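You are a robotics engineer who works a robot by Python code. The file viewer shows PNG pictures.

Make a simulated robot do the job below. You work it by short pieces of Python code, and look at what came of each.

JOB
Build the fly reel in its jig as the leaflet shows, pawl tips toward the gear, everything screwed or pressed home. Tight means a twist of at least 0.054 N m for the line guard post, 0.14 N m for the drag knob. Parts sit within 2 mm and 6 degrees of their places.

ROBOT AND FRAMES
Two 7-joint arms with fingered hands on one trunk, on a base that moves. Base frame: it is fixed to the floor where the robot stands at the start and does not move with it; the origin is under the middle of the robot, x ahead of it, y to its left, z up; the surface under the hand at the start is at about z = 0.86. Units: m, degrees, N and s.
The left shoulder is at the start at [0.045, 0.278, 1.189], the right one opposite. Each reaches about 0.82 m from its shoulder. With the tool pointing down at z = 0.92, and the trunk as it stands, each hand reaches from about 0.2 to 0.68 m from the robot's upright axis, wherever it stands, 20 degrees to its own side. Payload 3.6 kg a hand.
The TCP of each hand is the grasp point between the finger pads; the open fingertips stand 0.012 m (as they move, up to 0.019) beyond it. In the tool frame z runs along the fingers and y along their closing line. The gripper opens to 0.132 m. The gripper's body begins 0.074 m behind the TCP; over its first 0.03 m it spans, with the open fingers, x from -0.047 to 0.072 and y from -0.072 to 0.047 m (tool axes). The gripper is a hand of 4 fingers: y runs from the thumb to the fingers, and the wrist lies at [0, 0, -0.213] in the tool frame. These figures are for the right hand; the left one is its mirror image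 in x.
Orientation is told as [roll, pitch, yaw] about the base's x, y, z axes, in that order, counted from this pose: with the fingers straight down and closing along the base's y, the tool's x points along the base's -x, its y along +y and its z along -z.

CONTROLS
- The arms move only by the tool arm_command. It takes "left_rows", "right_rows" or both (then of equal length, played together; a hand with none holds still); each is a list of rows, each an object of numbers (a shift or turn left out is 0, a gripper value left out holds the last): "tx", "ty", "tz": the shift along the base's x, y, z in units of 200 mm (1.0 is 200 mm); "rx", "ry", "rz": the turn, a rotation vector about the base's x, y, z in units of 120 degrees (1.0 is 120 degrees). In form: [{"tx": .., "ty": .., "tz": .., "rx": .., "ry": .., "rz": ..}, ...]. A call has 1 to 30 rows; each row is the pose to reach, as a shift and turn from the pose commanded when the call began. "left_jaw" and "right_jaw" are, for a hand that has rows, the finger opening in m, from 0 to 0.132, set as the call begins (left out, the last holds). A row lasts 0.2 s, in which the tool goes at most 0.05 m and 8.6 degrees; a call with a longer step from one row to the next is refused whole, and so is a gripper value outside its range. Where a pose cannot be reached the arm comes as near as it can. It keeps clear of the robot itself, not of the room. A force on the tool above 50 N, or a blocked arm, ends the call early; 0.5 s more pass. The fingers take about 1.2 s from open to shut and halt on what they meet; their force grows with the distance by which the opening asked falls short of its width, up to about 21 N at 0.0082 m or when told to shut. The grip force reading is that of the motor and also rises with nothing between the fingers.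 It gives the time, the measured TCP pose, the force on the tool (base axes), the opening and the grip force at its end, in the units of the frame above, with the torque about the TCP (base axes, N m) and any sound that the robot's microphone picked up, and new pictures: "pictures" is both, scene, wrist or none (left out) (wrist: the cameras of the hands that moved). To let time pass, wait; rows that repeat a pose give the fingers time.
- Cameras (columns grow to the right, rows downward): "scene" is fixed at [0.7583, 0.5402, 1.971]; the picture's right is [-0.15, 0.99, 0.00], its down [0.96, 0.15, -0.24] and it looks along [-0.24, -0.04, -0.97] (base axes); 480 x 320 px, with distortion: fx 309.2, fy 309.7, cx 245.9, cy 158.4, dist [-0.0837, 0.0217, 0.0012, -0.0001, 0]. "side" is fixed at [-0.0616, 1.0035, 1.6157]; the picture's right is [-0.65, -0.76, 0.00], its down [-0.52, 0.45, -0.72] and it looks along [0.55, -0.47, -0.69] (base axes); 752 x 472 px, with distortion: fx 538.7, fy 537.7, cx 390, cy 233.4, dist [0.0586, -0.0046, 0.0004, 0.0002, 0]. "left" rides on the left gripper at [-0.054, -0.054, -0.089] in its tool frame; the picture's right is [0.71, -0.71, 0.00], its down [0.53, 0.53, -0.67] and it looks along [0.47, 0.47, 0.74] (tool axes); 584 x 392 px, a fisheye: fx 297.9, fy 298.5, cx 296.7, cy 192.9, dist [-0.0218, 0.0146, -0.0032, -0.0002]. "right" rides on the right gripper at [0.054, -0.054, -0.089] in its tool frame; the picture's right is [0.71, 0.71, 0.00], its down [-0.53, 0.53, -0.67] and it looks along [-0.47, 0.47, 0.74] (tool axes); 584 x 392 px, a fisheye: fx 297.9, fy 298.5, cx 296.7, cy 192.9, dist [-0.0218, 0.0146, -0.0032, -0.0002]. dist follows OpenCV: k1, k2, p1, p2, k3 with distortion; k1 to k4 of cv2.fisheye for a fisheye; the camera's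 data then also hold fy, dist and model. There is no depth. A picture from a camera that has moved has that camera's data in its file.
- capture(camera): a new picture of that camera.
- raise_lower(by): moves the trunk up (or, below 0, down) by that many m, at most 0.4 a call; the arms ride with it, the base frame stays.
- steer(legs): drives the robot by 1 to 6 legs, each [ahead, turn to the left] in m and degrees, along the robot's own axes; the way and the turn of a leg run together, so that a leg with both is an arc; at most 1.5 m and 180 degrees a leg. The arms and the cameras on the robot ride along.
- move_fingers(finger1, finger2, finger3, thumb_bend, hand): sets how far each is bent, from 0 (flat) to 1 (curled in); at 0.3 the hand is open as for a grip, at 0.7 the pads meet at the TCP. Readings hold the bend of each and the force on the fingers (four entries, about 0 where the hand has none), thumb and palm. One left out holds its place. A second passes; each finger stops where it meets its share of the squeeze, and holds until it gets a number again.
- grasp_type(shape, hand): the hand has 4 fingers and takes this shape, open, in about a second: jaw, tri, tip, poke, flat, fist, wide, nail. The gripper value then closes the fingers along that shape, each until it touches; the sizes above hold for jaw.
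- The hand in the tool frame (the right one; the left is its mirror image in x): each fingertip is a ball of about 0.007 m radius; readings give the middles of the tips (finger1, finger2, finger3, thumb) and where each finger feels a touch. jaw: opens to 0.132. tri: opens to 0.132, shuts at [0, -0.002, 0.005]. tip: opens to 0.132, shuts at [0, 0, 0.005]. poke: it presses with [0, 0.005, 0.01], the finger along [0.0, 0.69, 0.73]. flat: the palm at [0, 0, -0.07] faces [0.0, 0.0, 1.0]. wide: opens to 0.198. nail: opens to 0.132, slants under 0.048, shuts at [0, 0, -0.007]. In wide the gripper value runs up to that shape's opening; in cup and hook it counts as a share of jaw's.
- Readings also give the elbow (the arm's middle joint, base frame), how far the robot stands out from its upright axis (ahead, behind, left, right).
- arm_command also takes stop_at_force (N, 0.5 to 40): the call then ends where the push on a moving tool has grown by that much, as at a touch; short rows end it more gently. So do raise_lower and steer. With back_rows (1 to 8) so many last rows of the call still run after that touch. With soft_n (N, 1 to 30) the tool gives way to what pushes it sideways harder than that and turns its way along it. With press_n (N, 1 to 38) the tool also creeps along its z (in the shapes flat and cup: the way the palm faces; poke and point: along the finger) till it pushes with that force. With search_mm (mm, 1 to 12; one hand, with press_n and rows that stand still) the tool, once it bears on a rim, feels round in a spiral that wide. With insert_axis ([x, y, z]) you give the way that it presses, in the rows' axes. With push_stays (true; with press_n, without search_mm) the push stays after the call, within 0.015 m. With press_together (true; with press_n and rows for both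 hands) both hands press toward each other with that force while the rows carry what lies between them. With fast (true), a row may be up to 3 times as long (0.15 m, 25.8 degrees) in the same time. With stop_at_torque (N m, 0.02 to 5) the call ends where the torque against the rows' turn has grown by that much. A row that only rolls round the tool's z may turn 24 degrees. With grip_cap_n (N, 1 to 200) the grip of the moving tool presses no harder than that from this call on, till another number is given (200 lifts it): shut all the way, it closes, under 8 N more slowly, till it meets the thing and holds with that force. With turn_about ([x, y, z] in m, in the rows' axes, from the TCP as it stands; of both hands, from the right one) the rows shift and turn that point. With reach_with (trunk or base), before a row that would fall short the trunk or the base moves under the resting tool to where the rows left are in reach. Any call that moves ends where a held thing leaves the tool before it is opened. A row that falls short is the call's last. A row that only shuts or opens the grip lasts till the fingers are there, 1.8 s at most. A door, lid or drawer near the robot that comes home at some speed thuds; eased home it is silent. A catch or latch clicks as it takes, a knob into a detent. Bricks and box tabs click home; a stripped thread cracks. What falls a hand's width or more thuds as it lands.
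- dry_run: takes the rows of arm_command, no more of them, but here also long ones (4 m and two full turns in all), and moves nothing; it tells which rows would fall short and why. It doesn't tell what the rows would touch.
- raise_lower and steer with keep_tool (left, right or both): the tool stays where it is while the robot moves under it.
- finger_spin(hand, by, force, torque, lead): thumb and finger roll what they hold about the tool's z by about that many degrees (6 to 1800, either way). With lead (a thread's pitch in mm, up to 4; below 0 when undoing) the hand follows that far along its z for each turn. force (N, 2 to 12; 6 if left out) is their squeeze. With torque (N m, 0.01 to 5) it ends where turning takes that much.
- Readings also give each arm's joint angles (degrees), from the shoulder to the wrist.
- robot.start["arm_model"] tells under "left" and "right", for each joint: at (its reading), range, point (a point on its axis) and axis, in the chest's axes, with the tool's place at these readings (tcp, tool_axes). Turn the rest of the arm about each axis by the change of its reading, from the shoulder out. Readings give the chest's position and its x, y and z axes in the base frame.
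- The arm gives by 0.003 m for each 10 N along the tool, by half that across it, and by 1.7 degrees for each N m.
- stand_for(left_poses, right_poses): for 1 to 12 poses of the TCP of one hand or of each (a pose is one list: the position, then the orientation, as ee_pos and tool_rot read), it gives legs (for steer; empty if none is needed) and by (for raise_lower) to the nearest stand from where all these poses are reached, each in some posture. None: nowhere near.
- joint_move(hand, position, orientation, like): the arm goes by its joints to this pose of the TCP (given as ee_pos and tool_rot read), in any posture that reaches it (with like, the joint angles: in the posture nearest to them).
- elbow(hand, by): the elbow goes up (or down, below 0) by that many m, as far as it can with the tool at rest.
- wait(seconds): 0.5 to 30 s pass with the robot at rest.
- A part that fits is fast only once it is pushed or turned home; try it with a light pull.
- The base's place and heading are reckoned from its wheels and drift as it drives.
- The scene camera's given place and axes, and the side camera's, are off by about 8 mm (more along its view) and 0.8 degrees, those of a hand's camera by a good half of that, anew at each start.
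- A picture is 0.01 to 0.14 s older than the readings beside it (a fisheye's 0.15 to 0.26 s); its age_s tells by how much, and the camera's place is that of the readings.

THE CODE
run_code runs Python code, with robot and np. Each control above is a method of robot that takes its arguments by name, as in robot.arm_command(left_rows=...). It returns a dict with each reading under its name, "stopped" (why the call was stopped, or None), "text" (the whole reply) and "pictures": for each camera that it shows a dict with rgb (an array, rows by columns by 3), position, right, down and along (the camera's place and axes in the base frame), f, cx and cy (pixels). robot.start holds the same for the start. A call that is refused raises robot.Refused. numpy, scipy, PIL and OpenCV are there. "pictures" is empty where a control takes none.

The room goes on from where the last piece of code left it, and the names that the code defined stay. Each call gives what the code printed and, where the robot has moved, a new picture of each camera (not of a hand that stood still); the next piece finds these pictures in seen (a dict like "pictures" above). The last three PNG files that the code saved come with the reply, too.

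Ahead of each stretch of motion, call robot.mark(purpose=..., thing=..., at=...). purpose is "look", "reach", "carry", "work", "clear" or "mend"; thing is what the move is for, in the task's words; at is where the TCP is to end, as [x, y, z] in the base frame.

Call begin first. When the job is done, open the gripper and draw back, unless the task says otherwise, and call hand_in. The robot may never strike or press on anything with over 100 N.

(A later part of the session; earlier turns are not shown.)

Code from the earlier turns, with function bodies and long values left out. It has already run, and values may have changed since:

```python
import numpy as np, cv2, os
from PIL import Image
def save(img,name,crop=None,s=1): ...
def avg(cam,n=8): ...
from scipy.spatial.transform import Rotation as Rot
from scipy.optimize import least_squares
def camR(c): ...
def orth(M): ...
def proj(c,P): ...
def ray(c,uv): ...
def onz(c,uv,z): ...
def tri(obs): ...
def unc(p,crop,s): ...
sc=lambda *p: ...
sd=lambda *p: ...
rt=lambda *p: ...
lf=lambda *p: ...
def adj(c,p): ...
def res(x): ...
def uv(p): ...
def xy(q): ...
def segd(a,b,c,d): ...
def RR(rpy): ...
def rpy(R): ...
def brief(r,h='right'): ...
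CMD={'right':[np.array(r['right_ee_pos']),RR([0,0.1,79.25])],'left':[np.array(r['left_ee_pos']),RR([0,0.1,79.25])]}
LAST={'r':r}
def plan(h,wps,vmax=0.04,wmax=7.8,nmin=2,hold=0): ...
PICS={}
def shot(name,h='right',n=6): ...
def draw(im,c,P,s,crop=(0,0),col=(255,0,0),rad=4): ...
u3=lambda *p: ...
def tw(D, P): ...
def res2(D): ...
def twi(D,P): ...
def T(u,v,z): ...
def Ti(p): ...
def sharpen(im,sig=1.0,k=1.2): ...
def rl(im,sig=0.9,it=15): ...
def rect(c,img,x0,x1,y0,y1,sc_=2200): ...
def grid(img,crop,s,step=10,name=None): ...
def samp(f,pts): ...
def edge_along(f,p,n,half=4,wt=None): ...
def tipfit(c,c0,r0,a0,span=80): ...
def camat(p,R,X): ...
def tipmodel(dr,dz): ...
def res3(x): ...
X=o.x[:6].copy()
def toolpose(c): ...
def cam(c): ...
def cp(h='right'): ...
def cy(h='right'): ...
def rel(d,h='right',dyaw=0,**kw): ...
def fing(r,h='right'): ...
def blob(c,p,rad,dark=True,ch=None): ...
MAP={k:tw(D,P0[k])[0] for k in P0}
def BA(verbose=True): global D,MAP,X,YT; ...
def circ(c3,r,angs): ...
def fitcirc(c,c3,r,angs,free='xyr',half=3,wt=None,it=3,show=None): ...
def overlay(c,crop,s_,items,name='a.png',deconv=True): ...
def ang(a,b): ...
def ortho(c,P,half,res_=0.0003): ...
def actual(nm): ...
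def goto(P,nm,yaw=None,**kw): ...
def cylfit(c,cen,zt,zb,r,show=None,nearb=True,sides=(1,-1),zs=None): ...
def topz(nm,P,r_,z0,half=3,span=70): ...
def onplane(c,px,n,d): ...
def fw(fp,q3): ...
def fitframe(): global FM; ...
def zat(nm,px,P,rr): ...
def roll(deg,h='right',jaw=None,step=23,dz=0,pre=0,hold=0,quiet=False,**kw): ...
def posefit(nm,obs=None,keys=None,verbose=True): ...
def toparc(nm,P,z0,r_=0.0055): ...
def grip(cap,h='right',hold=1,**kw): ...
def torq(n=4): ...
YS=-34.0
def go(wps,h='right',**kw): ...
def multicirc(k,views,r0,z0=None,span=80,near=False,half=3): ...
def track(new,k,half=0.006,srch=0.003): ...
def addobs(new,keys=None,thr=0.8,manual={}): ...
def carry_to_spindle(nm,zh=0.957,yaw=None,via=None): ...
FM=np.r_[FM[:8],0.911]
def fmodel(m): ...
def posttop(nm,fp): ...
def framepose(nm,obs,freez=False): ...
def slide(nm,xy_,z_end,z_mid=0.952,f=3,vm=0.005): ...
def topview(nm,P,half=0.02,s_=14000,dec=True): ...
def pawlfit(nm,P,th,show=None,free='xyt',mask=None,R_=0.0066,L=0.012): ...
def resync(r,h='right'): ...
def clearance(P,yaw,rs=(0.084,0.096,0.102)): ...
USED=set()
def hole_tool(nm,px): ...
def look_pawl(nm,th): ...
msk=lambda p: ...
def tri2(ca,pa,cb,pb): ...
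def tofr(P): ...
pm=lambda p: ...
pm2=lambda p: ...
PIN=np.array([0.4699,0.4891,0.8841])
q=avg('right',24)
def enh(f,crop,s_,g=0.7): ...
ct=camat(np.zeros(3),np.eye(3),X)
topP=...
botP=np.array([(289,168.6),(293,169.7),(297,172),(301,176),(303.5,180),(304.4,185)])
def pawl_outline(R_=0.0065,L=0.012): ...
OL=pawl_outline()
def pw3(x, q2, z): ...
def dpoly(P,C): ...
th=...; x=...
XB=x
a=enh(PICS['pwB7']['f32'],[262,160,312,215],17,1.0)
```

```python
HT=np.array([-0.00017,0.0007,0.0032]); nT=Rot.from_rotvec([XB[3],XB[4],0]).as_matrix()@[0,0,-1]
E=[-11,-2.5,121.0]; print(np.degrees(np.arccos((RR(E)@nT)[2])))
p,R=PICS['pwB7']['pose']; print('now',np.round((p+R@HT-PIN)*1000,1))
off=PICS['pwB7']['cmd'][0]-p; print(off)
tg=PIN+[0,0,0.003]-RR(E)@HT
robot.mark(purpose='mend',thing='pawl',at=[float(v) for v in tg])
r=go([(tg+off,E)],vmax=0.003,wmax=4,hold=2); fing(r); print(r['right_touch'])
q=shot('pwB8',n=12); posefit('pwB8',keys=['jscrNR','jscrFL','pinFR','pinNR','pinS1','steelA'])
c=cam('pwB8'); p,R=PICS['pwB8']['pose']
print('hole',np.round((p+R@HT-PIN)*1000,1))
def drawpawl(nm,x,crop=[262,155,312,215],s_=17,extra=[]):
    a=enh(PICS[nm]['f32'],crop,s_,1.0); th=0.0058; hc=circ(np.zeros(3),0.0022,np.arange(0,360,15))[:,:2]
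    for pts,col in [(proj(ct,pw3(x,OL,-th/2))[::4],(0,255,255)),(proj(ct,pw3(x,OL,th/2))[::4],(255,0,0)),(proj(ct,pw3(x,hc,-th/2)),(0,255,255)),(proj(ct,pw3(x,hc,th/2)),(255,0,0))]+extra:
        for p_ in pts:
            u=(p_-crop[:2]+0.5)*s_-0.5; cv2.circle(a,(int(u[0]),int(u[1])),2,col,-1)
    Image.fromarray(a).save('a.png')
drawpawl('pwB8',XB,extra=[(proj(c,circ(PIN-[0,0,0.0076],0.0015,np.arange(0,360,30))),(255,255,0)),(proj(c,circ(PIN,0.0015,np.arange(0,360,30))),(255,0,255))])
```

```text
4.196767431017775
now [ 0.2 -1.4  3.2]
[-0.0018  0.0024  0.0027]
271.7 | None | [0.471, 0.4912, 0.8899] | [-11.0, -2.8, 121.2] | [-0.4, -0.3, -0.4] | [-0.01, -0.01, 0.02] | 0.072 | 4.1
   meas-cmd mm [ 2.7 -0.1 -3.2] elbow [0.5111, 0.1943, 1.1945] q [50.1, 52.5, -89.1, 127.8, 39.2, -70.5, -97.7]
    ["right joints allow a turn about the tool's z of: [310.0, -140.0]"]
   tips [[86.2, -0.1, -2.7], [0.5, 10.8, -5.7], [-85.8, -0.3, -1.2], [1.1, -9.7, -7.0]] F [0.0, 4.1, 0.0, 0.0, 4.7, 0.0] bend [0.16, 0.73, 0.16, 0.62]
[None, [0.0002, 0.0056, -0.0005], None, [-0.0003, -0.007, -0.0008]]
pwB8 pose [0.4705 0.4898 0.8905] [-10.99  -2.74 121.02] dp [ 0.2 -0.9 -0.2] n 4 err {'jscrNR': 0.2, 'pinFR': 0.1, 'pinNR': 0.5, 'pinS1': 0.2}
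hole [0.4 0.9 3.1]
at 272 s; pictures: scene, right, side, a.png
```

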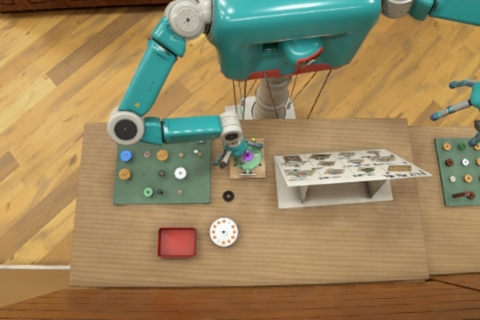

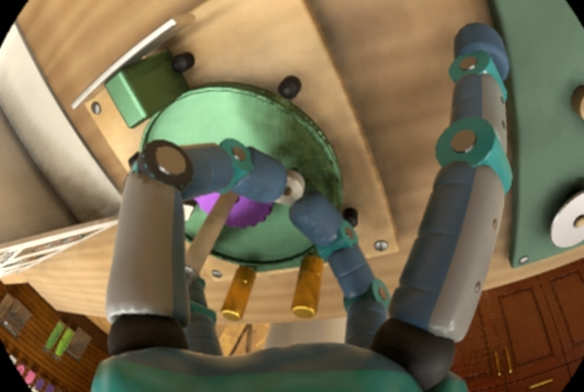

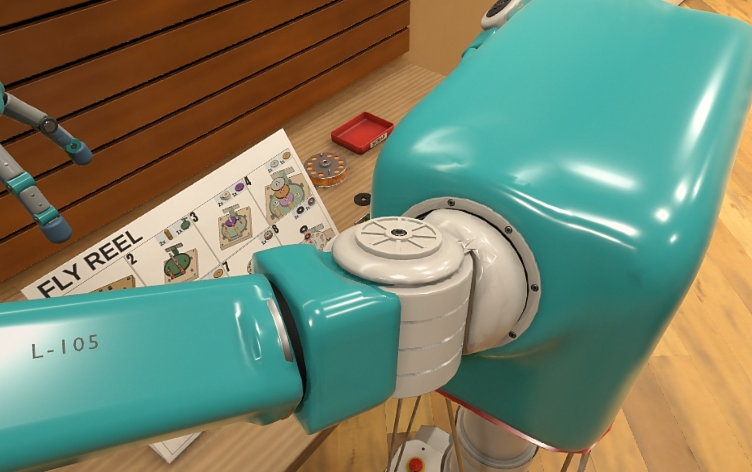

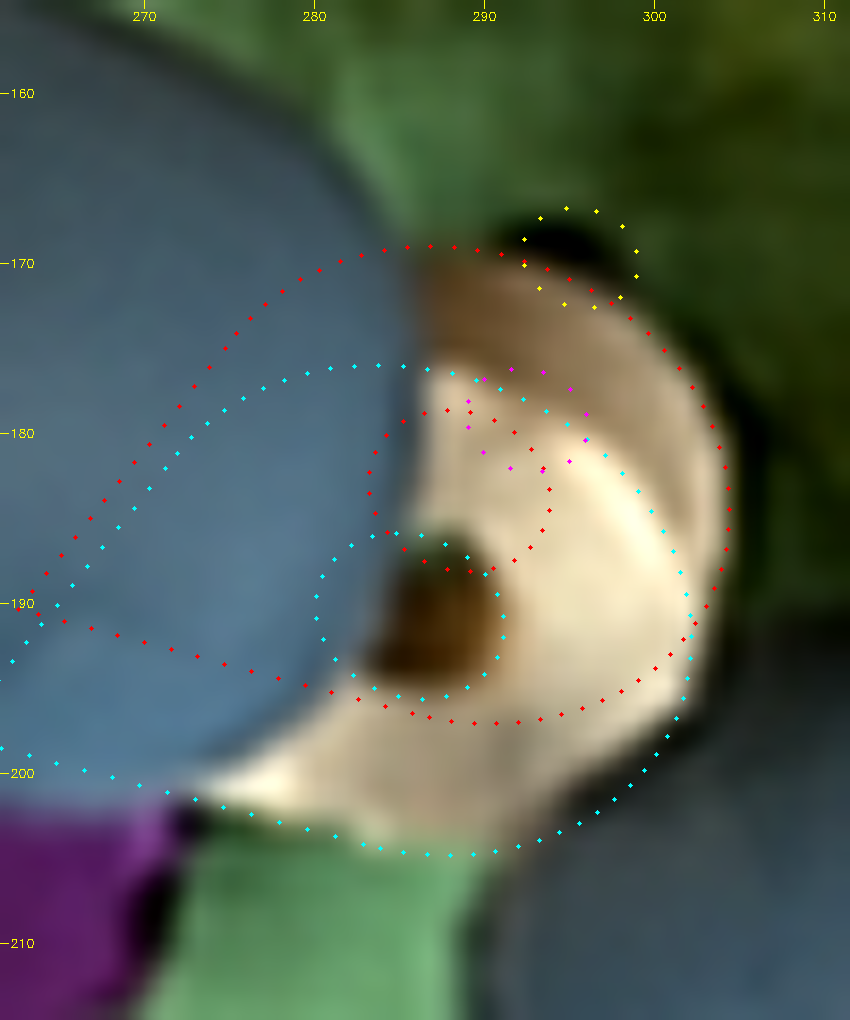

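```python
robot.mark(purpose='carry',thing='pawl',at=[0.470,0.4892,0.883])
p0=cp(); dxy=np.array([-0.0005,-0.0005,0])
r=go([(p0+dxy+[0,0,-0.001],E),(p0+dxy+[0,0,-0.003],E),(p0+dxy+[0,0,-0.008],E)],vmax=0.0016,hold=1,stop_at_force=1.8)
fing(r); print(r['right_touch'])
q=shot('pwB9',n=12); posefit('pwB9',keys=['jscrNR','jscrFL','pinFR','pinNR','pinS1','steelA'])
c=cam('pwB9'); p,R=PICS['pwB9']['pose']
print('hole',np.round((p+R@HT-PIN)*1000,1))
drawpawl('pwB9',XB,extra=[(proj(c,circ(PIN-[0,0,0.0076],0.0015,np.arange(0,360,30))),(255,255,0)),(proj(c,circ(PIN,0.0015,np.arange(0,360,30))),(255,0,255))])
```

```text
273.7 | stopped in row 7 (right hand): the force on the tool changed by as much as was asked; the commanded pose now lies on the row's line, as far along as the tool got | [0.4687, 0.4884, 0.8835] | [-10.9, -2.8, 121.2] | [2.4, -0.6, 2.5] | [0.02, 0.05, 0.01] | 0.072 | 5.8
   meas-cmd mm [ 0.9 -2.4 -1.6] elbow [0.5098, 0.1928, 1.1876] q [49.6, 52.3, -89.4, 127.0, 38.6, -69.7, -97.9]
    ["right joints allow a turn about the tool's z of: [310.0, -140.0]", "stopped in row 7 (right hand): the force on the tool changed by as much as was asked; the commanded pose now lies on the row's line, as far along as the tool got"]
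   tips [[86.2, -0.1, -2.7], [0.4, 9.8, -7.1], [-85.8, -0.3, -1.2], [-0.7, -11.1, -5.5]] F [0.0, 5.8, 0.6, 0.0, 5.5, 0.0] bend [0.16, 0.73, 0.16, 0.61]
[None, [-0.0006, 0.0061, -0.0008], [-0.0851, 0.0027, 0.0058], [0.0, -0.007, -0.0002]]
pwB9 pose [0.4697 0.4887 0.8839] [-10.97  -2.75 121.13] dp [0.3 0.4 0.5] n 3 err {'jscrNR': 0.1, 'pinFR': 0.1, 'pinS1': 0.2}
hole [-0.5 -0.1 -3.5]
at 274 s; pictures: scene, right, side, a.png
```

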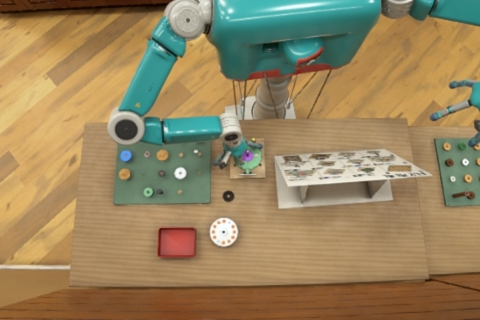

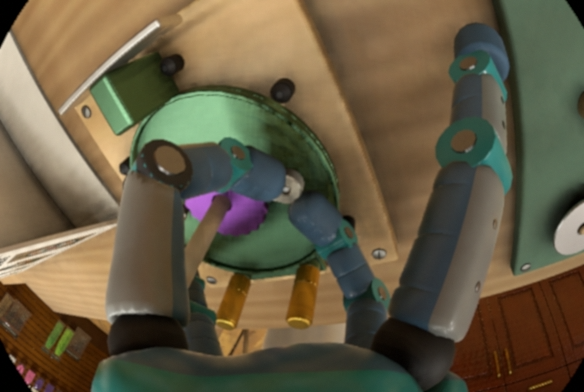

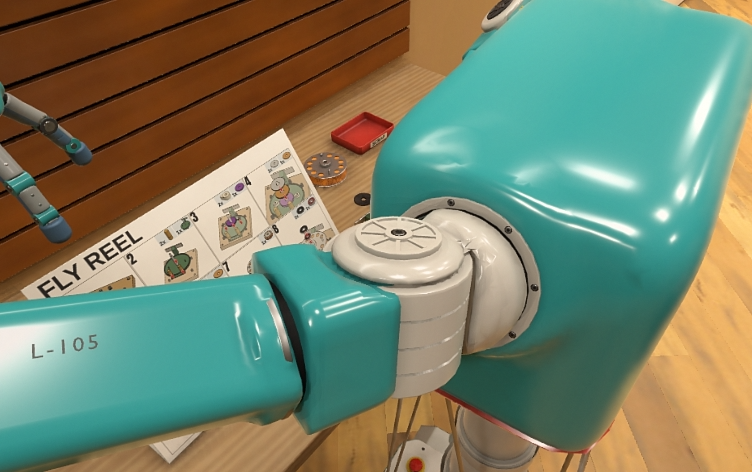

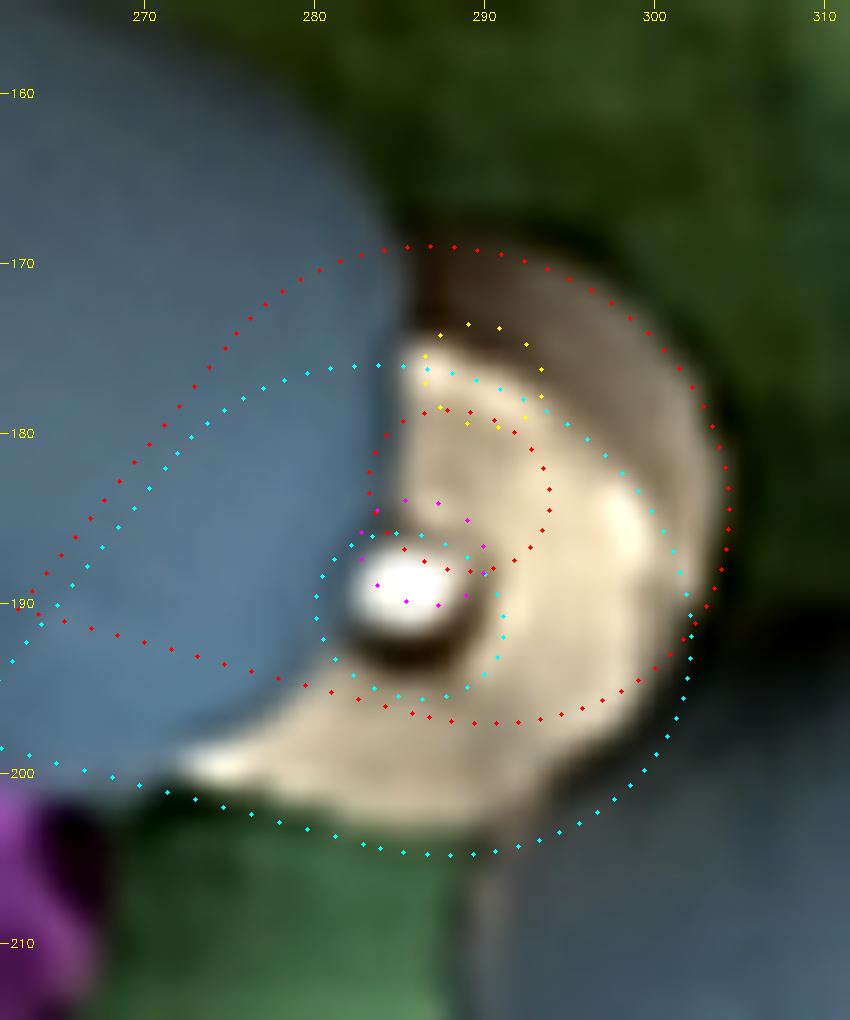

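```python
robot.mark(purpose='clear',thing='pawl',at=[0.470,0.489,0.91])
r=robot.arm_command(right_rows=[dict(tx=0.0)],right_jaw=0.018); LAST['r']=r
brief(r); fing(r); print(r['right_shape'],r.get('right_touch'))
q=shot('pwB10',n=8)
r=go([(cp()+[0,0,0.008],[-10,-2.5,121]),(cp()+[0,0,0.032],[-3,-1,117])],vmax=0.014,hold=1)
q=shot('pwB11',n=12)
for nm in ['pwB10','pwB11']: posefit(nm,keys=['jscrNR','jscrNL','jscrFL','pinFR','pinNR','pinS1','steelA'])
Image.fromarray(np.hstack([enh(PICS['pwB10']['f32'],[245,150,315,220],10,1.0),enh(PICS['pwB11']['f32'],[180,105,320,245],5,1.0)])).save('a.png')
```

```text
275.0 | None | [0.4694, 0.489, 0.8839] | [-10.8, -2.8, 121.1] | [1.6, 0.8, 3.6] | [-0.06, 0.11, 0.0] | 0.0186 | 0.0
   tips [[86.0, 0.5, -0.3], [0.5, 14.6, -8.0], [-85.8, -0.3, -1.2], [0.0, -15.7, -6.3]] F [0.0, 3.7, 0.1, 0.0, 0.0, 0.0] bend [0.16, 0.71, 0.16, 0.58]
nail [None, [0.0013, 0.0347, -0.004], None, None]
276.5 | None | [0.4703, 0.4886, 0.9171] | [-3.0, -1.5, 117.0] | [-0.6, 1.2, 0.1] | [-0.02, -0.02, -0.03] | 0.0183 | 0.1
   meas-cmd mm [1.6 0.2 1.6] elbow [0.5272, 0.2077, 1.2166] q [55.3, 52.3, -86.1, 127.2, 54.6, -74.7, -97.9]
    ["right joints allow a turn about the tool's z of: [310.0, -130.0]"]
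pwB10 pose [0.4696 0.4892 0.8844] [-10.84  -2.72 121.08] dp [0.2 0.5 0.5] n 4 err {'jscrNR': 0.3, 'pinFR': 0.1, 'pinNR': 2.3, 'pinS1': 0.2}
pwB11 pose [0.4694 0.4879 0.9167] [ -2.95  -1.41 116.91] dp [-0.6 -0.  -0.3] n 5 err {'jscrNR': 0.2, 'pinFR': 0.0, 'pinNR': 0.0, 'pinS1': 0.2, 'steelA': 0.3}
at 276 s; pictures: scene, right, side, a.png
```

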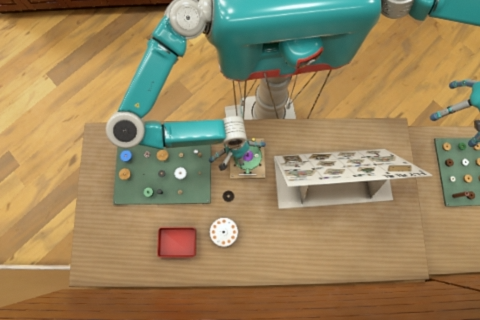

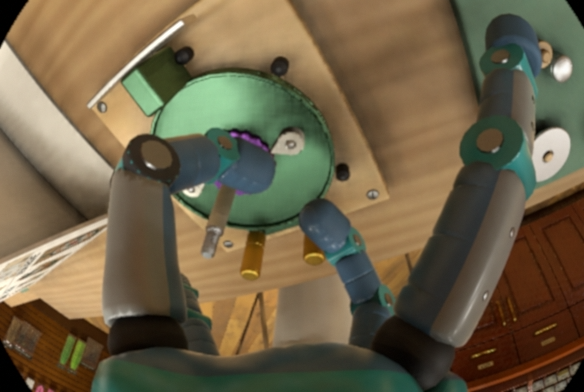

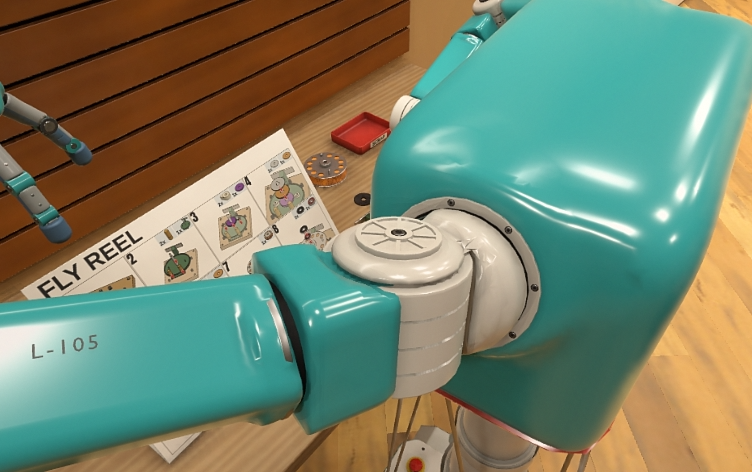

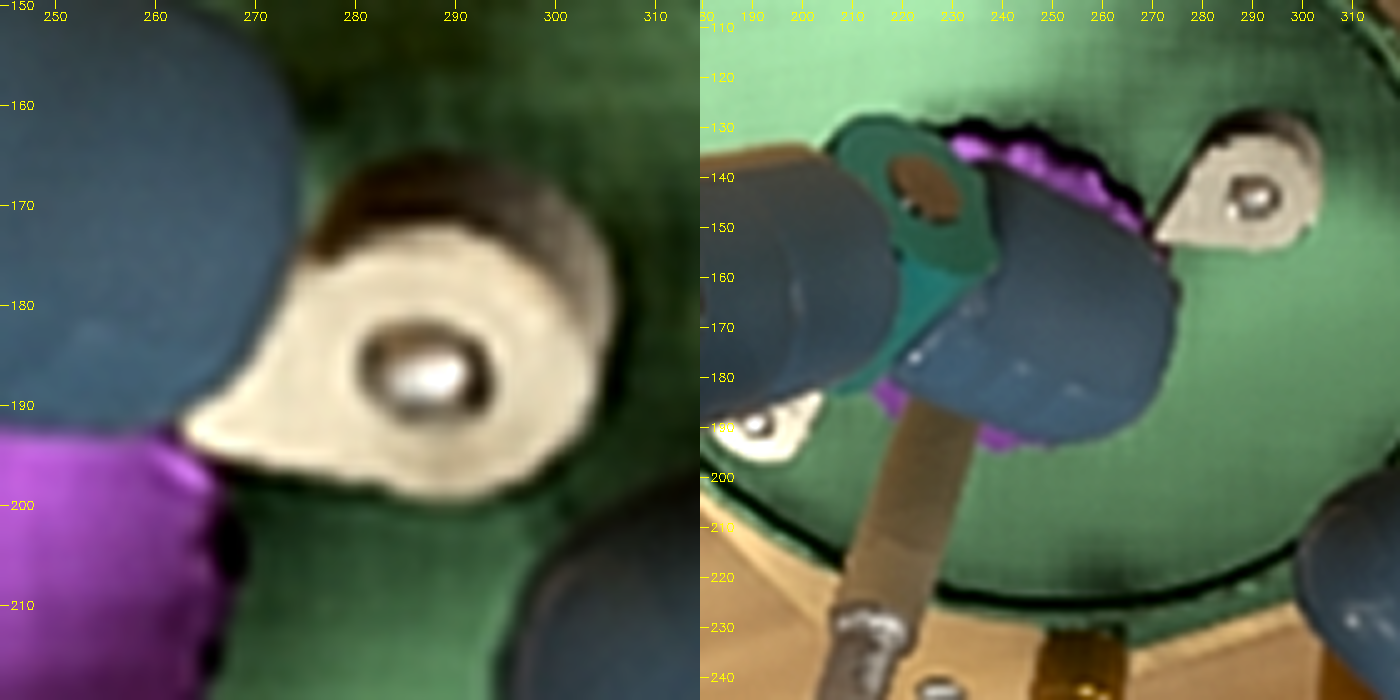

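```python
show=[]; c=cam('pwB11')
a=pawlfit('pwB11',np.ravel(onz(c,(290,144),0.883)),100,show); print('B',a)
b=pawlfit('pwB10',np.ravel(onz(cam('pwB10'),(286.7,186.3),0.883)),100,mask=lambda p:~((p[:,0]<276)&(p[:,1]<188))); print('B',b)
a2=pawlfit('pwB11',np.ravel(onz(c,(191,189.5),0.883)),-80,show,mask=lambda p:(p[:,1]>186)&(p[:,0]>185)); print('A',a2)
cA=cam('pwA20'); uA=proj(cA,np.array([0.4593,0.5547,0.8835]))[0]
print('A top',tri2(cA,uA,c,proj(c,a2[0])[0]))
M=fmodel(FM)
x=framepose('pwB11',{'spin':(209.8,252.8),'ppR':(290.5,144.3),'ppL':(191,189.3)}); 
overlay(c,np.array([170,105,340,290]),6,show+[(proj(c,np.array([np.ravel(fw(x[:3],M[k])) for k in M])),)])
```

```text
B (array([0.4693, 0.4893, 0.883 ]), np.float64(100.5), np.float64(-0.21), 0.14)
B (array([0.4691, 0.4897, 0.883 ]), np.float64(103.0), np.float64(-0.18), 0.21)
A (array([0.4578, 0.5559, 0.883 ]), np.float64(-84.3), np.float64(-0.9), 0.04)
A top [0.4587 0.5548 0.8844]
frame [0.464  0.5215] 9.6 postz 0.9117 [-2.5  2.2  0.4 -0.2  0.3 -0.2]
at 276 s; pictures: a.png
```

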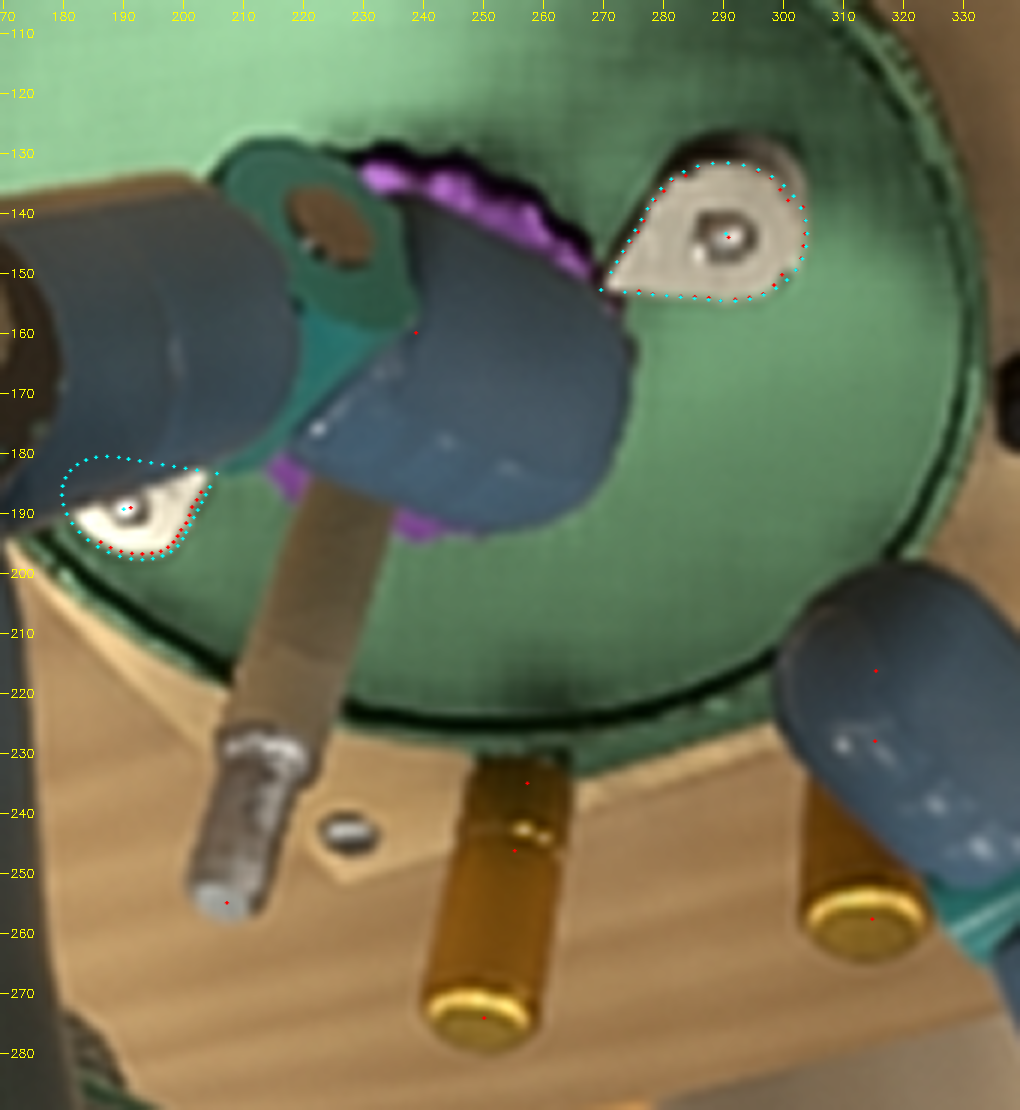

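```python
USED.add('pawlB'); USED.add('gear'); fp=np.array([0.4641,0.5218,np.radians(9.6),0.9117]); SP=fp[:2].copy()
OBST={'steelA':(.0205,.881),'steelB':(.0205,.881),'corkA':(.0207,.882),'corkB':(.0207,.882),'corkC':(.0207,.882),'blue':(.0207,.882),'spring':(.013,.881),'knob':(.016,.886),'handle':(.008,.898),'cap':(.0105,.877),'weight':(.008,.879),'peg4':(.008,.881),'peg3':(.006,.879),'gear':(.009,.882),'bearA':(.01,.876),'bearB':(.01,.876)}
PEGGED=['steelA','steelB','corkA','corkB','corkC','blue','spring']
def clear4(k,yaw,r0):
    P=MAP[k]; out=[]
    for a in yaw+np.array([0,90,180,270]):
        best=('',99)
        for j,(R_,zt) in OBST.items():
            if j==k: continue
            if j in USED and j!='gear':
                if j in PEGGED: R_=0.008
                else: continue
            for dr,zb in [(0,0.871),(0.008,0.876),(0.016,0.885),(0.024,0.895)]:
                if zb>zt: continue
                d=np.linalg.norm(P[:2]+(r0+dr)*np.array([np.cos(np.radians(a)),np.sin(np.radians(a))])-MAP[j][:2])-R_-0.008
                if d*1000<best[1]: best=(j,round(d*1000,1))
        out.append(best)
    return out
for k in ['corkA','steelA','corkB','steelB','corkC','blue']: print(k,clear4(k,-34,0.034))
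def dry(wps,**kw):
    rows,_,_=plan('right',wps,kw.get('vmax',0.04),kw.get('wmax',7.8),2,0); d=robot.dry_run(right_rows=rows); print(len(rows),d['text'][:400])
dry([((0.47,0.487,0.955),110),((0.48,0.40,0.955),50),((0.45,0.29,0.93),-25),((0.4351,0.2695,0.905),-34),((0.4351,0.2695,0.883),-34)])
dry([((0.47,0.487,0.955),110),((0.48,0.42,0.95),50),((0.44,0.35,0.92),-25),((0.4224,0.336,0.90),-34),((0.4224,0.336,0.883),-34)])
```

```text
corkA [('corkB', np.float64(25.6)), ('weight', np.float64(19.6)), ('steelA', np.float64(19.9)), ('bearA', np.float64(55.5))]
steelA [('weight', np.float64(14.4)), ('weight', np.float64(33.7)), ('corkA', np.float64(66.2)), ('corkA', np.float64(19.5))]
corkB [('spring', np.float64(27.2)), ('steelB', np.float64(25.6)), ('corkA', np.float64(25.6)), ('bearB', np.float64(19.5))]
steelB [('handle', np.float64(22.7)), ('peg4', np.float64(32.9)), ('gear', np.float64(31.5)), ('corkB', np.float64(25.4))]
corkC [('blue', np.float64(66.1)), ('knob', np.float64(39.7)), ('blue', np.float64(19.5)), ('blue', np.float64(19.5))]
blue [('corkC', np.float64(19.5)), ('corkC', np.float64(19.5)), ('cap', np.float64(30.5)), ('cap', np.float64(24.3))]
22 every row is in reach
right fingertips at the last pose, as now bent (base frame): [[0.356, 0.324, 0.892], [0.445, 0.284, 0.89], [0.514, 0.218, 0.891], [0.427, 0.257, 0.889]]
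22 every row is in reach
right fingertips at the last pose, as now bent (base frame): [[0.344, 0.391, 0.892], [0.432, 0.351, 0.89], [0.501, 0.285, 0.891], [0.414, 0.324, 0.889]]
at 276 s; pictures: scene, side
```

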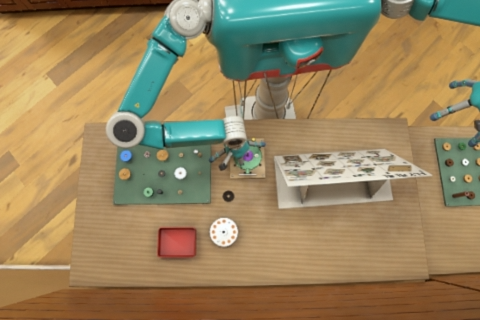

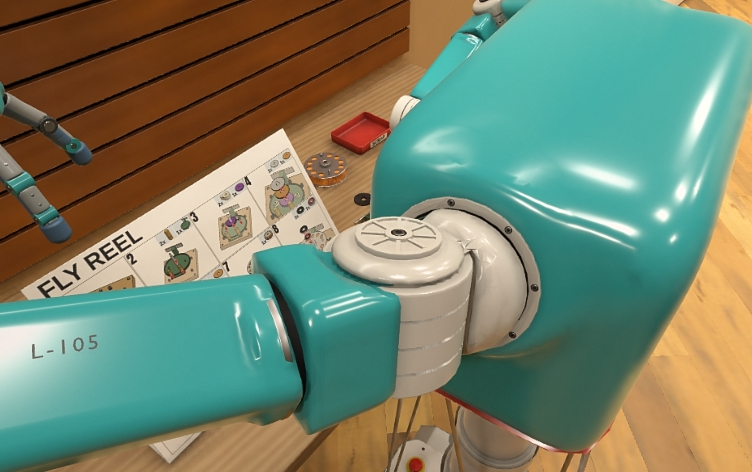

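```python
robot.mark(purpose='clear',thing='pawl',at=[0.476,0.46,0.965])
r=go([((0.469,0.4875,0.95),114),((0.476,0.46,0.966),98)],grip_cap_n=200)
robot.mark(purpose='reach',thing='cork washer',at=[0.4351,0.2695,0.8835])
r=robot.grasp_type(shape='jaw',hand='right'); LAST['r']=r; fing(r)
P=MAP['corkA']
r=go([((0.478,0.39,0.96),50),((0.445,0.285,0.932),-25),((P[0],P[1],0.908),YS)],jaw=0.054)
r=go([((P[0],P[1],0.8845),YS)],vmax=0.009,hold=2); fing(r)
q=shot('ckA1'); posefit('ckA1')
Image.fromarray(cv2.resize(rl(q['f32']).clip(0,255).astype(np.uint8),None,fx=2.5,fy=2.5,interpolation=cv2.INTER_CUBIC)).save('a.png')
```

```text
278.0 | None | [0.4766, 0.462, 0.9668] | [0.1, -0.4, 98.1] | [0.4, 0.1, 0.4] | [0.0, 0.03, -0.02] | 0.0183 | 0.0
   meas-cmd mm [0.6 2.  0.8] elbow [0.5223, 0.1824, 1.2462] q [57.1, 59.3, -79.6, 132.7, 64.8, -79.4, -83.0]
    ["right joints allow a turn about the tool's z of: [270.0, -120.0]"]
   tips [[74.6, 0.0, 3.9], [0.0, 72.3, 6.3], [-72.5, 0.3, 4.7], [-0.1, -70.9, 6.7]] F [0.0, 0.1, 0.0, 0.1, 0.0, 0.1] bend [0.29, 0.31, 0.29, 0.31]
283.2 | None | [0.4353, 0.2685, 0.9094] | [0.0, -0.1, -33.9] | [0.3, 0.1, 0.3] | [-0.01, 0.0, -0.01] | 0.0541 | 0.1
   meas-cmd mm [ 0.2 -1.   1.4] elbow [0.3854, 0.0393, 1.2962] q [18.3, 90.3, -67.2, 138.2, 49.0, -58.4, 27.4]
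    ["right joints allow a turn about the tool's z of: [210.0, -210.0]"]
284.5 | None | [0.4347, 0.2703, 0.8858] | [0.0, -0.1, -33.8] | [0.0, -0.2, -0.7] | [0.01, -0.03, -0.01] | 0.0541 | 0.1
   meas-cmd mm [-0.4  0.8  1.3] elbow [0.3862, 0.0393, 1.2674] q [16.9, 86.5, -68.3, 134.7, 46.0, -58.1, 27.3]
    ["right joints allow a turn about the tool's z of: [240.0, -230.0]"]
   tips [[34.4, -0.3, 4.3], [-0.1, 34.4, 4.6], [-32.6, -0.5, 4.6], [-0.2, -34.3, 4.9]] F [0.0, 0.0, 0.0, 0.0, 0.1, 0.2] bend [0.54, 0.54, 0.54, 0.54]
ckA1 pose [0.4346 0.2702 0.8857] [ -0.05  -0.08 -33.87] dp [-0.2 -0.1  0. ] n 10 err {'steelB': 0.2, 'corkA': 0.1, 'corkC': 0.1, 'blue': 0.3, 'bearA': 0.3, 'pinNR': 1.4, 'pinFR': 0.1, 'pinS1': 0.4, 'jscrNR': 0.7, 'jscrFR': 0.7}
at 285 s; pictures: scene, right, side, a.png
```

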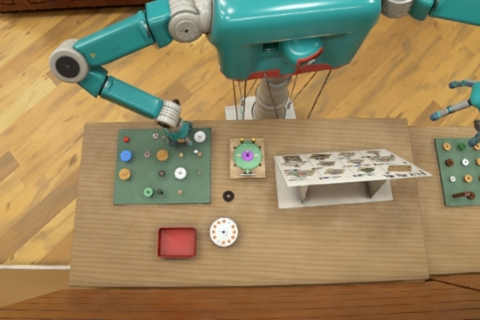

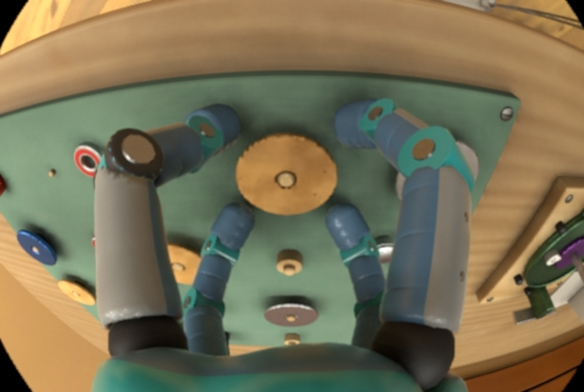

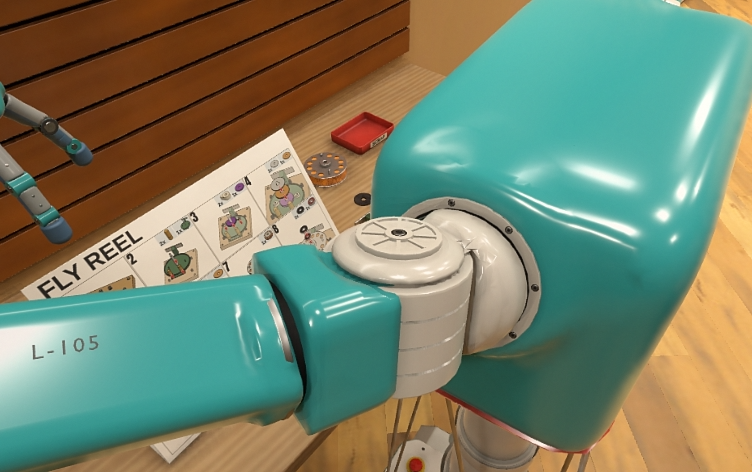

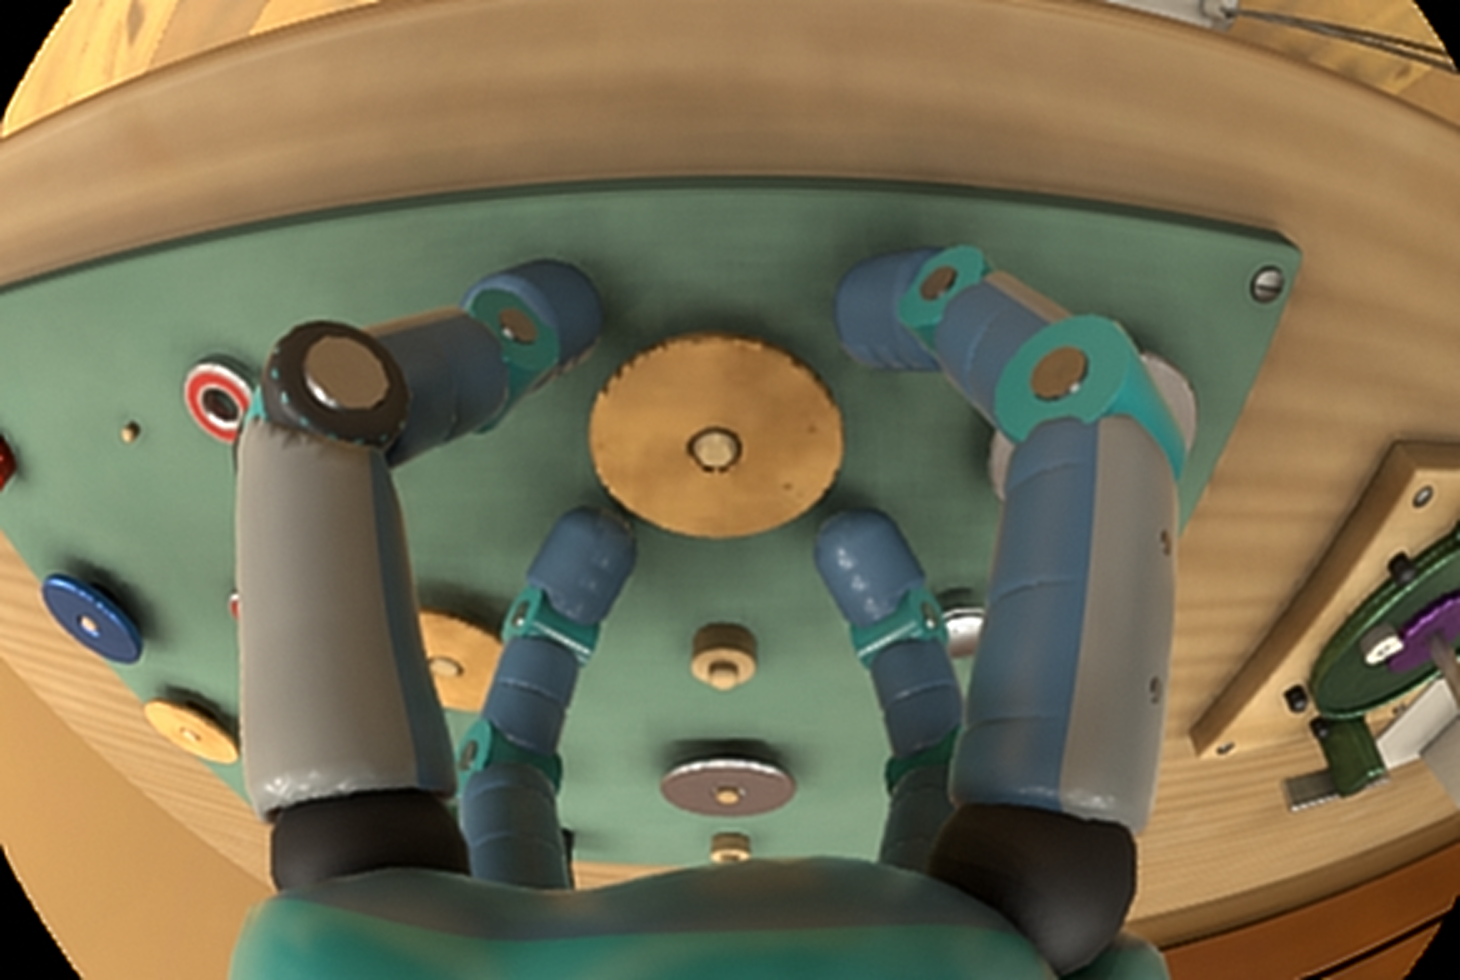

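```python
r=go([(cp()+[0.0005,-0.0006,-0.0022],YS)],vmax=0.003,quiet=True)
r=grip(5); brief(r); fing(r); print(r['right_touch'])
q=shot('ckA2'); posefit('ckA2')
def discfit(nm,zt,R_,rh,show=None,wt=None,wh=None,angs=None):
    "disc in the hand: top face at tool depth zt; returns rim and hole centres in the tool frame"
    c=cam(nm); p,R=PICS[nm].get('pose') or toolpose(PICS[nm]); P0_=p+R@np.array([0,0,zt]); y=rpy(R)[2]
    if angs is None: angs=np.concatenate([y+45+np.arange(-24,25,4),y+135+np.arange(-20,16,4),y-45+np.arange(-16,21,4)])
    x1,e1=fitcirc(c,P0_,R_,angs,'xyr',half=4,wt=wt,it=4,show=show)
    x2,e2=fitcirc(c,x1[:3],rh,np.arange(0,360,12),'xyr',half=2.5,wt=wh,it=4,show=show)
    t1=R.T@(x1[:3]-p); t2=R.T@(x2[:3]-p)
    print(' rim',np.round(t1*1000,2),'R',round(x1[3]*1000,2),round(e1,2),'| hole',np.round(t2*1000,2),'r',round(x2[3]*1000,2),round(e2,2))
    return t1,t2,x1[3]
show=[]; p,R=PICS['ckA2']['pose']
discfit('ckA2',p[2]-0.8802,0.0205,0.0042,show)
overlay(cam('ckA2'),np.array([210,120,370,240]),8,show)
```

```text
287.1 | stopped in row 1 (right hand): the held thing left the tool; the commanded pose is now the measured one | [0.4363, 0.2712, 0.8834] | [0.0, -0.1, -33.8] | [-0.4, -0.1, 0.6] | [0.05, 0.01, 0.01] | 0.0237 | 0.1
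   tips [[17.6, -0.1, 4.7], [-0.2, 17.5, 4.6], [-17.5, 0.4, 5.1], [-0.4, -18.1, 4.4]] F [0.1, 0.0, 0.0, 0.0, 0.0, 0.0] bend [0.63, 0.63, 0.64, 0.63]
Traceback (most recent call last):
  File "code123", line 3, in <module>
    r=grip(5); brief(r); fing(r); print(r['right_touch'])
                                        ~^^^^^^^^^^^^^^^
KeyError: 'right_touch'
at 287 s; pictures: scene, right, side
```

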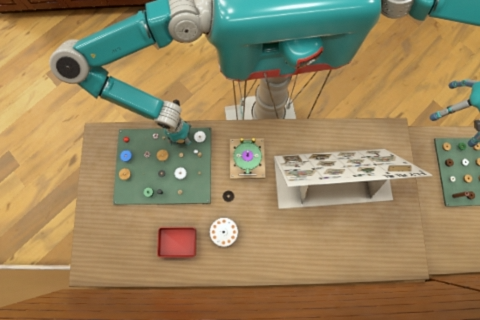

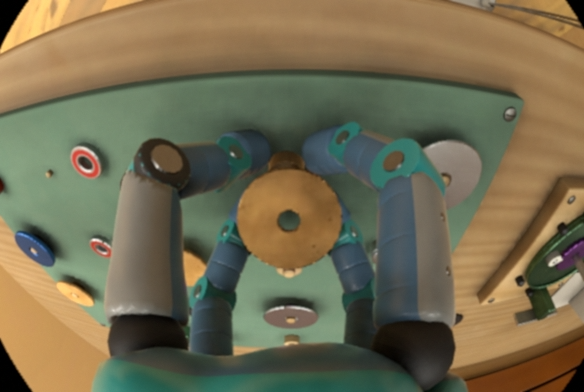

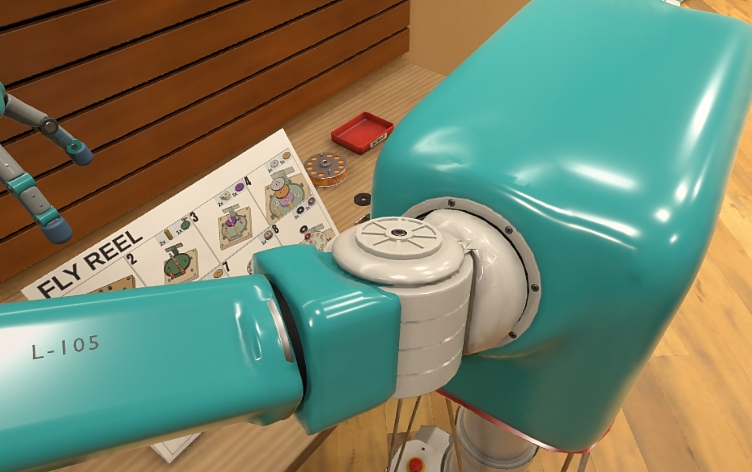

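```python
resync(r); CMD['right']=[np.array([0.4356,0.2700,0.8828]),RR([0,0,YS])]; CMD['rightyaw']=YS
q=shot('ckA2',n=12); posefit('ckA2',keys=['matscrew_NL','blue','corkC','bearA','steelB','jscrNR','jscrFR','pinFR'])
def tiltcirc(nm,x0,R_,mask=None,wt=None,show=None,half=5,freeR=False):
    "circle in the tool frame: centre, tilt about tool x and y"
    c=dict(ct); c['f32']=PICS[nm]['f32']; x=np.array(list(x0)+[R_],float); aa=np.radians(np.arange(0,360,4))
    def W(x,da=0): return x[:3]+x[5]*np.c_[np.cos(aa+da),np.sin(aa+da),0*aa]@Rot.from_rotvec([x[3],x[4],0]).as_matrix().T
    for it in range(5):
        p=proj(c,W(x)); t=proj(c,W(x,0.01))-p; t/=np.linalg.norm(t,axis=1)[:,None]; n=np.c_[t[:,1],-t[:,0]]; n*=np.sign(((p-proj(c,x[:3]))*n).sum(1))[:,None]
        ok=np.ones(len(p),bool) if mask is None else mask(p)
        e=np.array([edge_along(c['f32'],a,b,half if it<2 else 2,wt)[0] for a,b in zip(p,n)])
        o=least_squares(lambda y:((proj(c,W(np.r_[y,x[5]]))-e)*n).sum(1)[ok],x[:5],loss='cauchy',f_scale=0.3,x_scale=[0.001]*3+[0.05]*2); x[:5]=o.x
    if show is not None: show.append((e[ok],proj(c,W(x))))
    print(' disc centre',np.round(x[:3]*1000,2),'tilt',np.round(np.degrees(x[3:5]),1),'res',round(float(np.median(abs(o.fun))),2)); return x
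show=[]; xx=tiltcirc('ckA2',[-0.0064,0.0064,-0.010,-0.37,-0.37],0.0205,wt=np.array([-1,0,1.]),show=show,half=7)
p,R=PICS['ckA2']['pose']; print('peg in tool',R.T@(MAP['corkA']-p))
a=overlay(cam('ckA2'),np.array([200,115,380,295]),6,show)
```

```text
ckA2 pose [0.4357 0.2705 0.8834] [ -0.06  -0.13 -33.86] dp [-0.2 -0.2  0.1] n 7 err {'blue': 0.3, 'corkC': 0.1, 'bearA': 0.2, 'steelB': 0.2, 'jscrNR': 0.3, 'jscrFR': 0.3, 'pinFR': 0.5}
 disc centre [ -4.84   5.6  -11.11] tilt [-19.7 -21.7] res 0.25
peg in tool [-0.0001 -0.001   0.0027]
at 287 s; pictures: a.png
```

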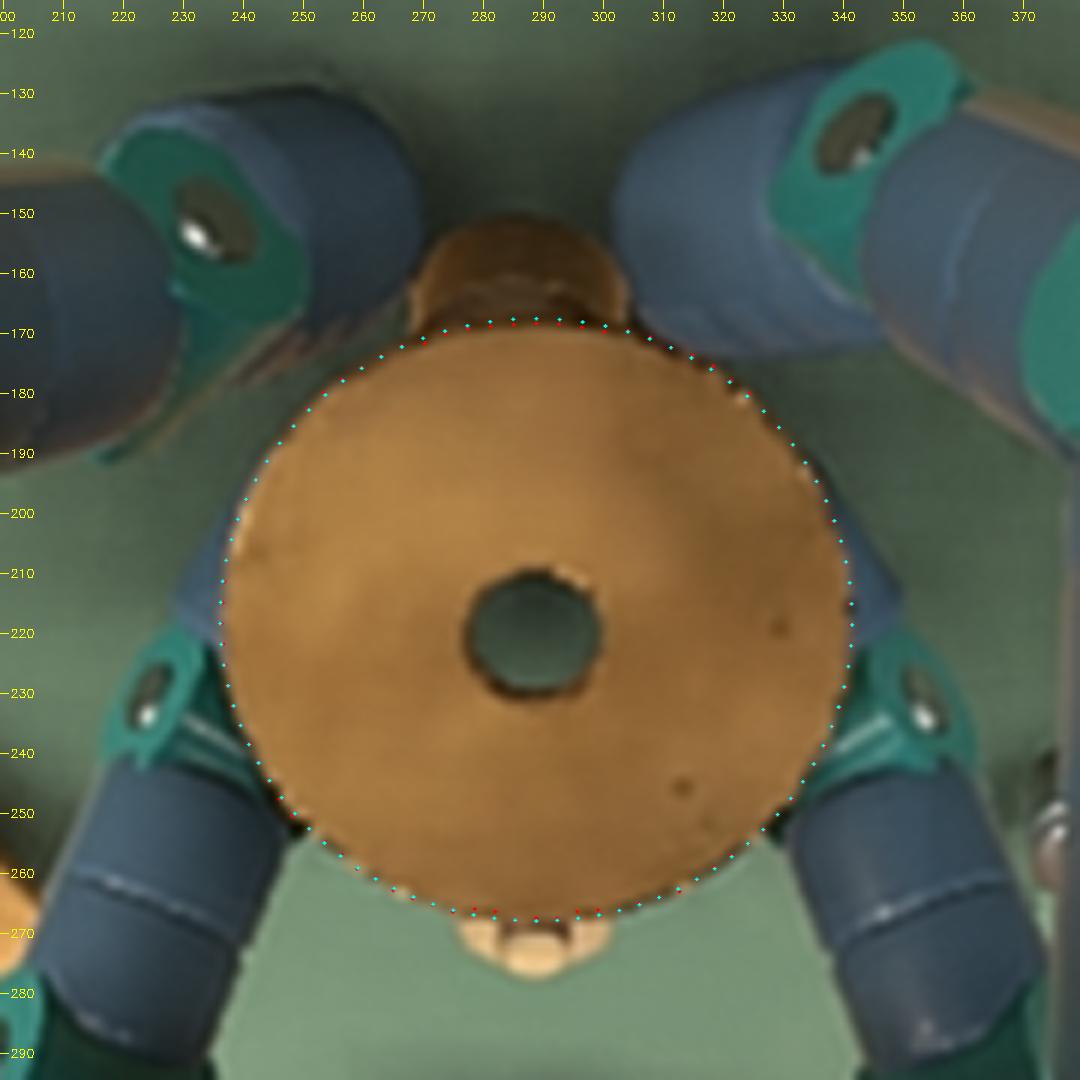

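```python
robot.mark(purpose='mend',thing='cork washer',at=[0.4353,0.2697,0.886])
r=robot.arm_command(right_rows=[dict(tz=0.0075),dict(tz=0.015),dict(tz=0.015),dict(tz=0.015)],right_jaw=0.036); LAST['r']=r; brief(r); fing(r)
CMD['right'][0]=CMD['right'][0]+[0,0,0.003]
q=shot('ckA3',n=8); posefit('ckA3',keys=['matscrew_NL','blue','corkC','bearA','steelB','jscrNR','jscrFR','pinFR'])
overlay(cam('ckA3'),np.array([200,115,380,295]),6,[])
```

```text
288.1 | None | [0.4365, 0.2708, 0.8857] | [0.0, -0.1, -33.8] | [0.2, 0.0, 0.0] | [0.0, 0.04, 0.0] | 0.0359 | 0.0
   tips [[25.0, 0.0, 5.4], [0.5, 24.5, 5.1], [-25.0, 0.2, 5.4], [0.1, -23.9, 5.0]] F [0.1, 0.0, 0.1, 0.0, 0.0, 0.1] bend [0.59, 0.59, 0.59, 0.59]
ckA3 pose [0.4356 0.2704 0.8857] [ -0.    -0.14 -33.8 ] dp [-0.6  0.3 -0.3] n 7 err {'blue': 0.3, 'corkC': 0.2, 'bearA': 0.1, 'steelB': 0.5, 'jscrNR': 0.2, 'jscrFR': 0.5, 'pinFR': 0.5}
at 288 s; pictures: scene, right, side, a.png
```

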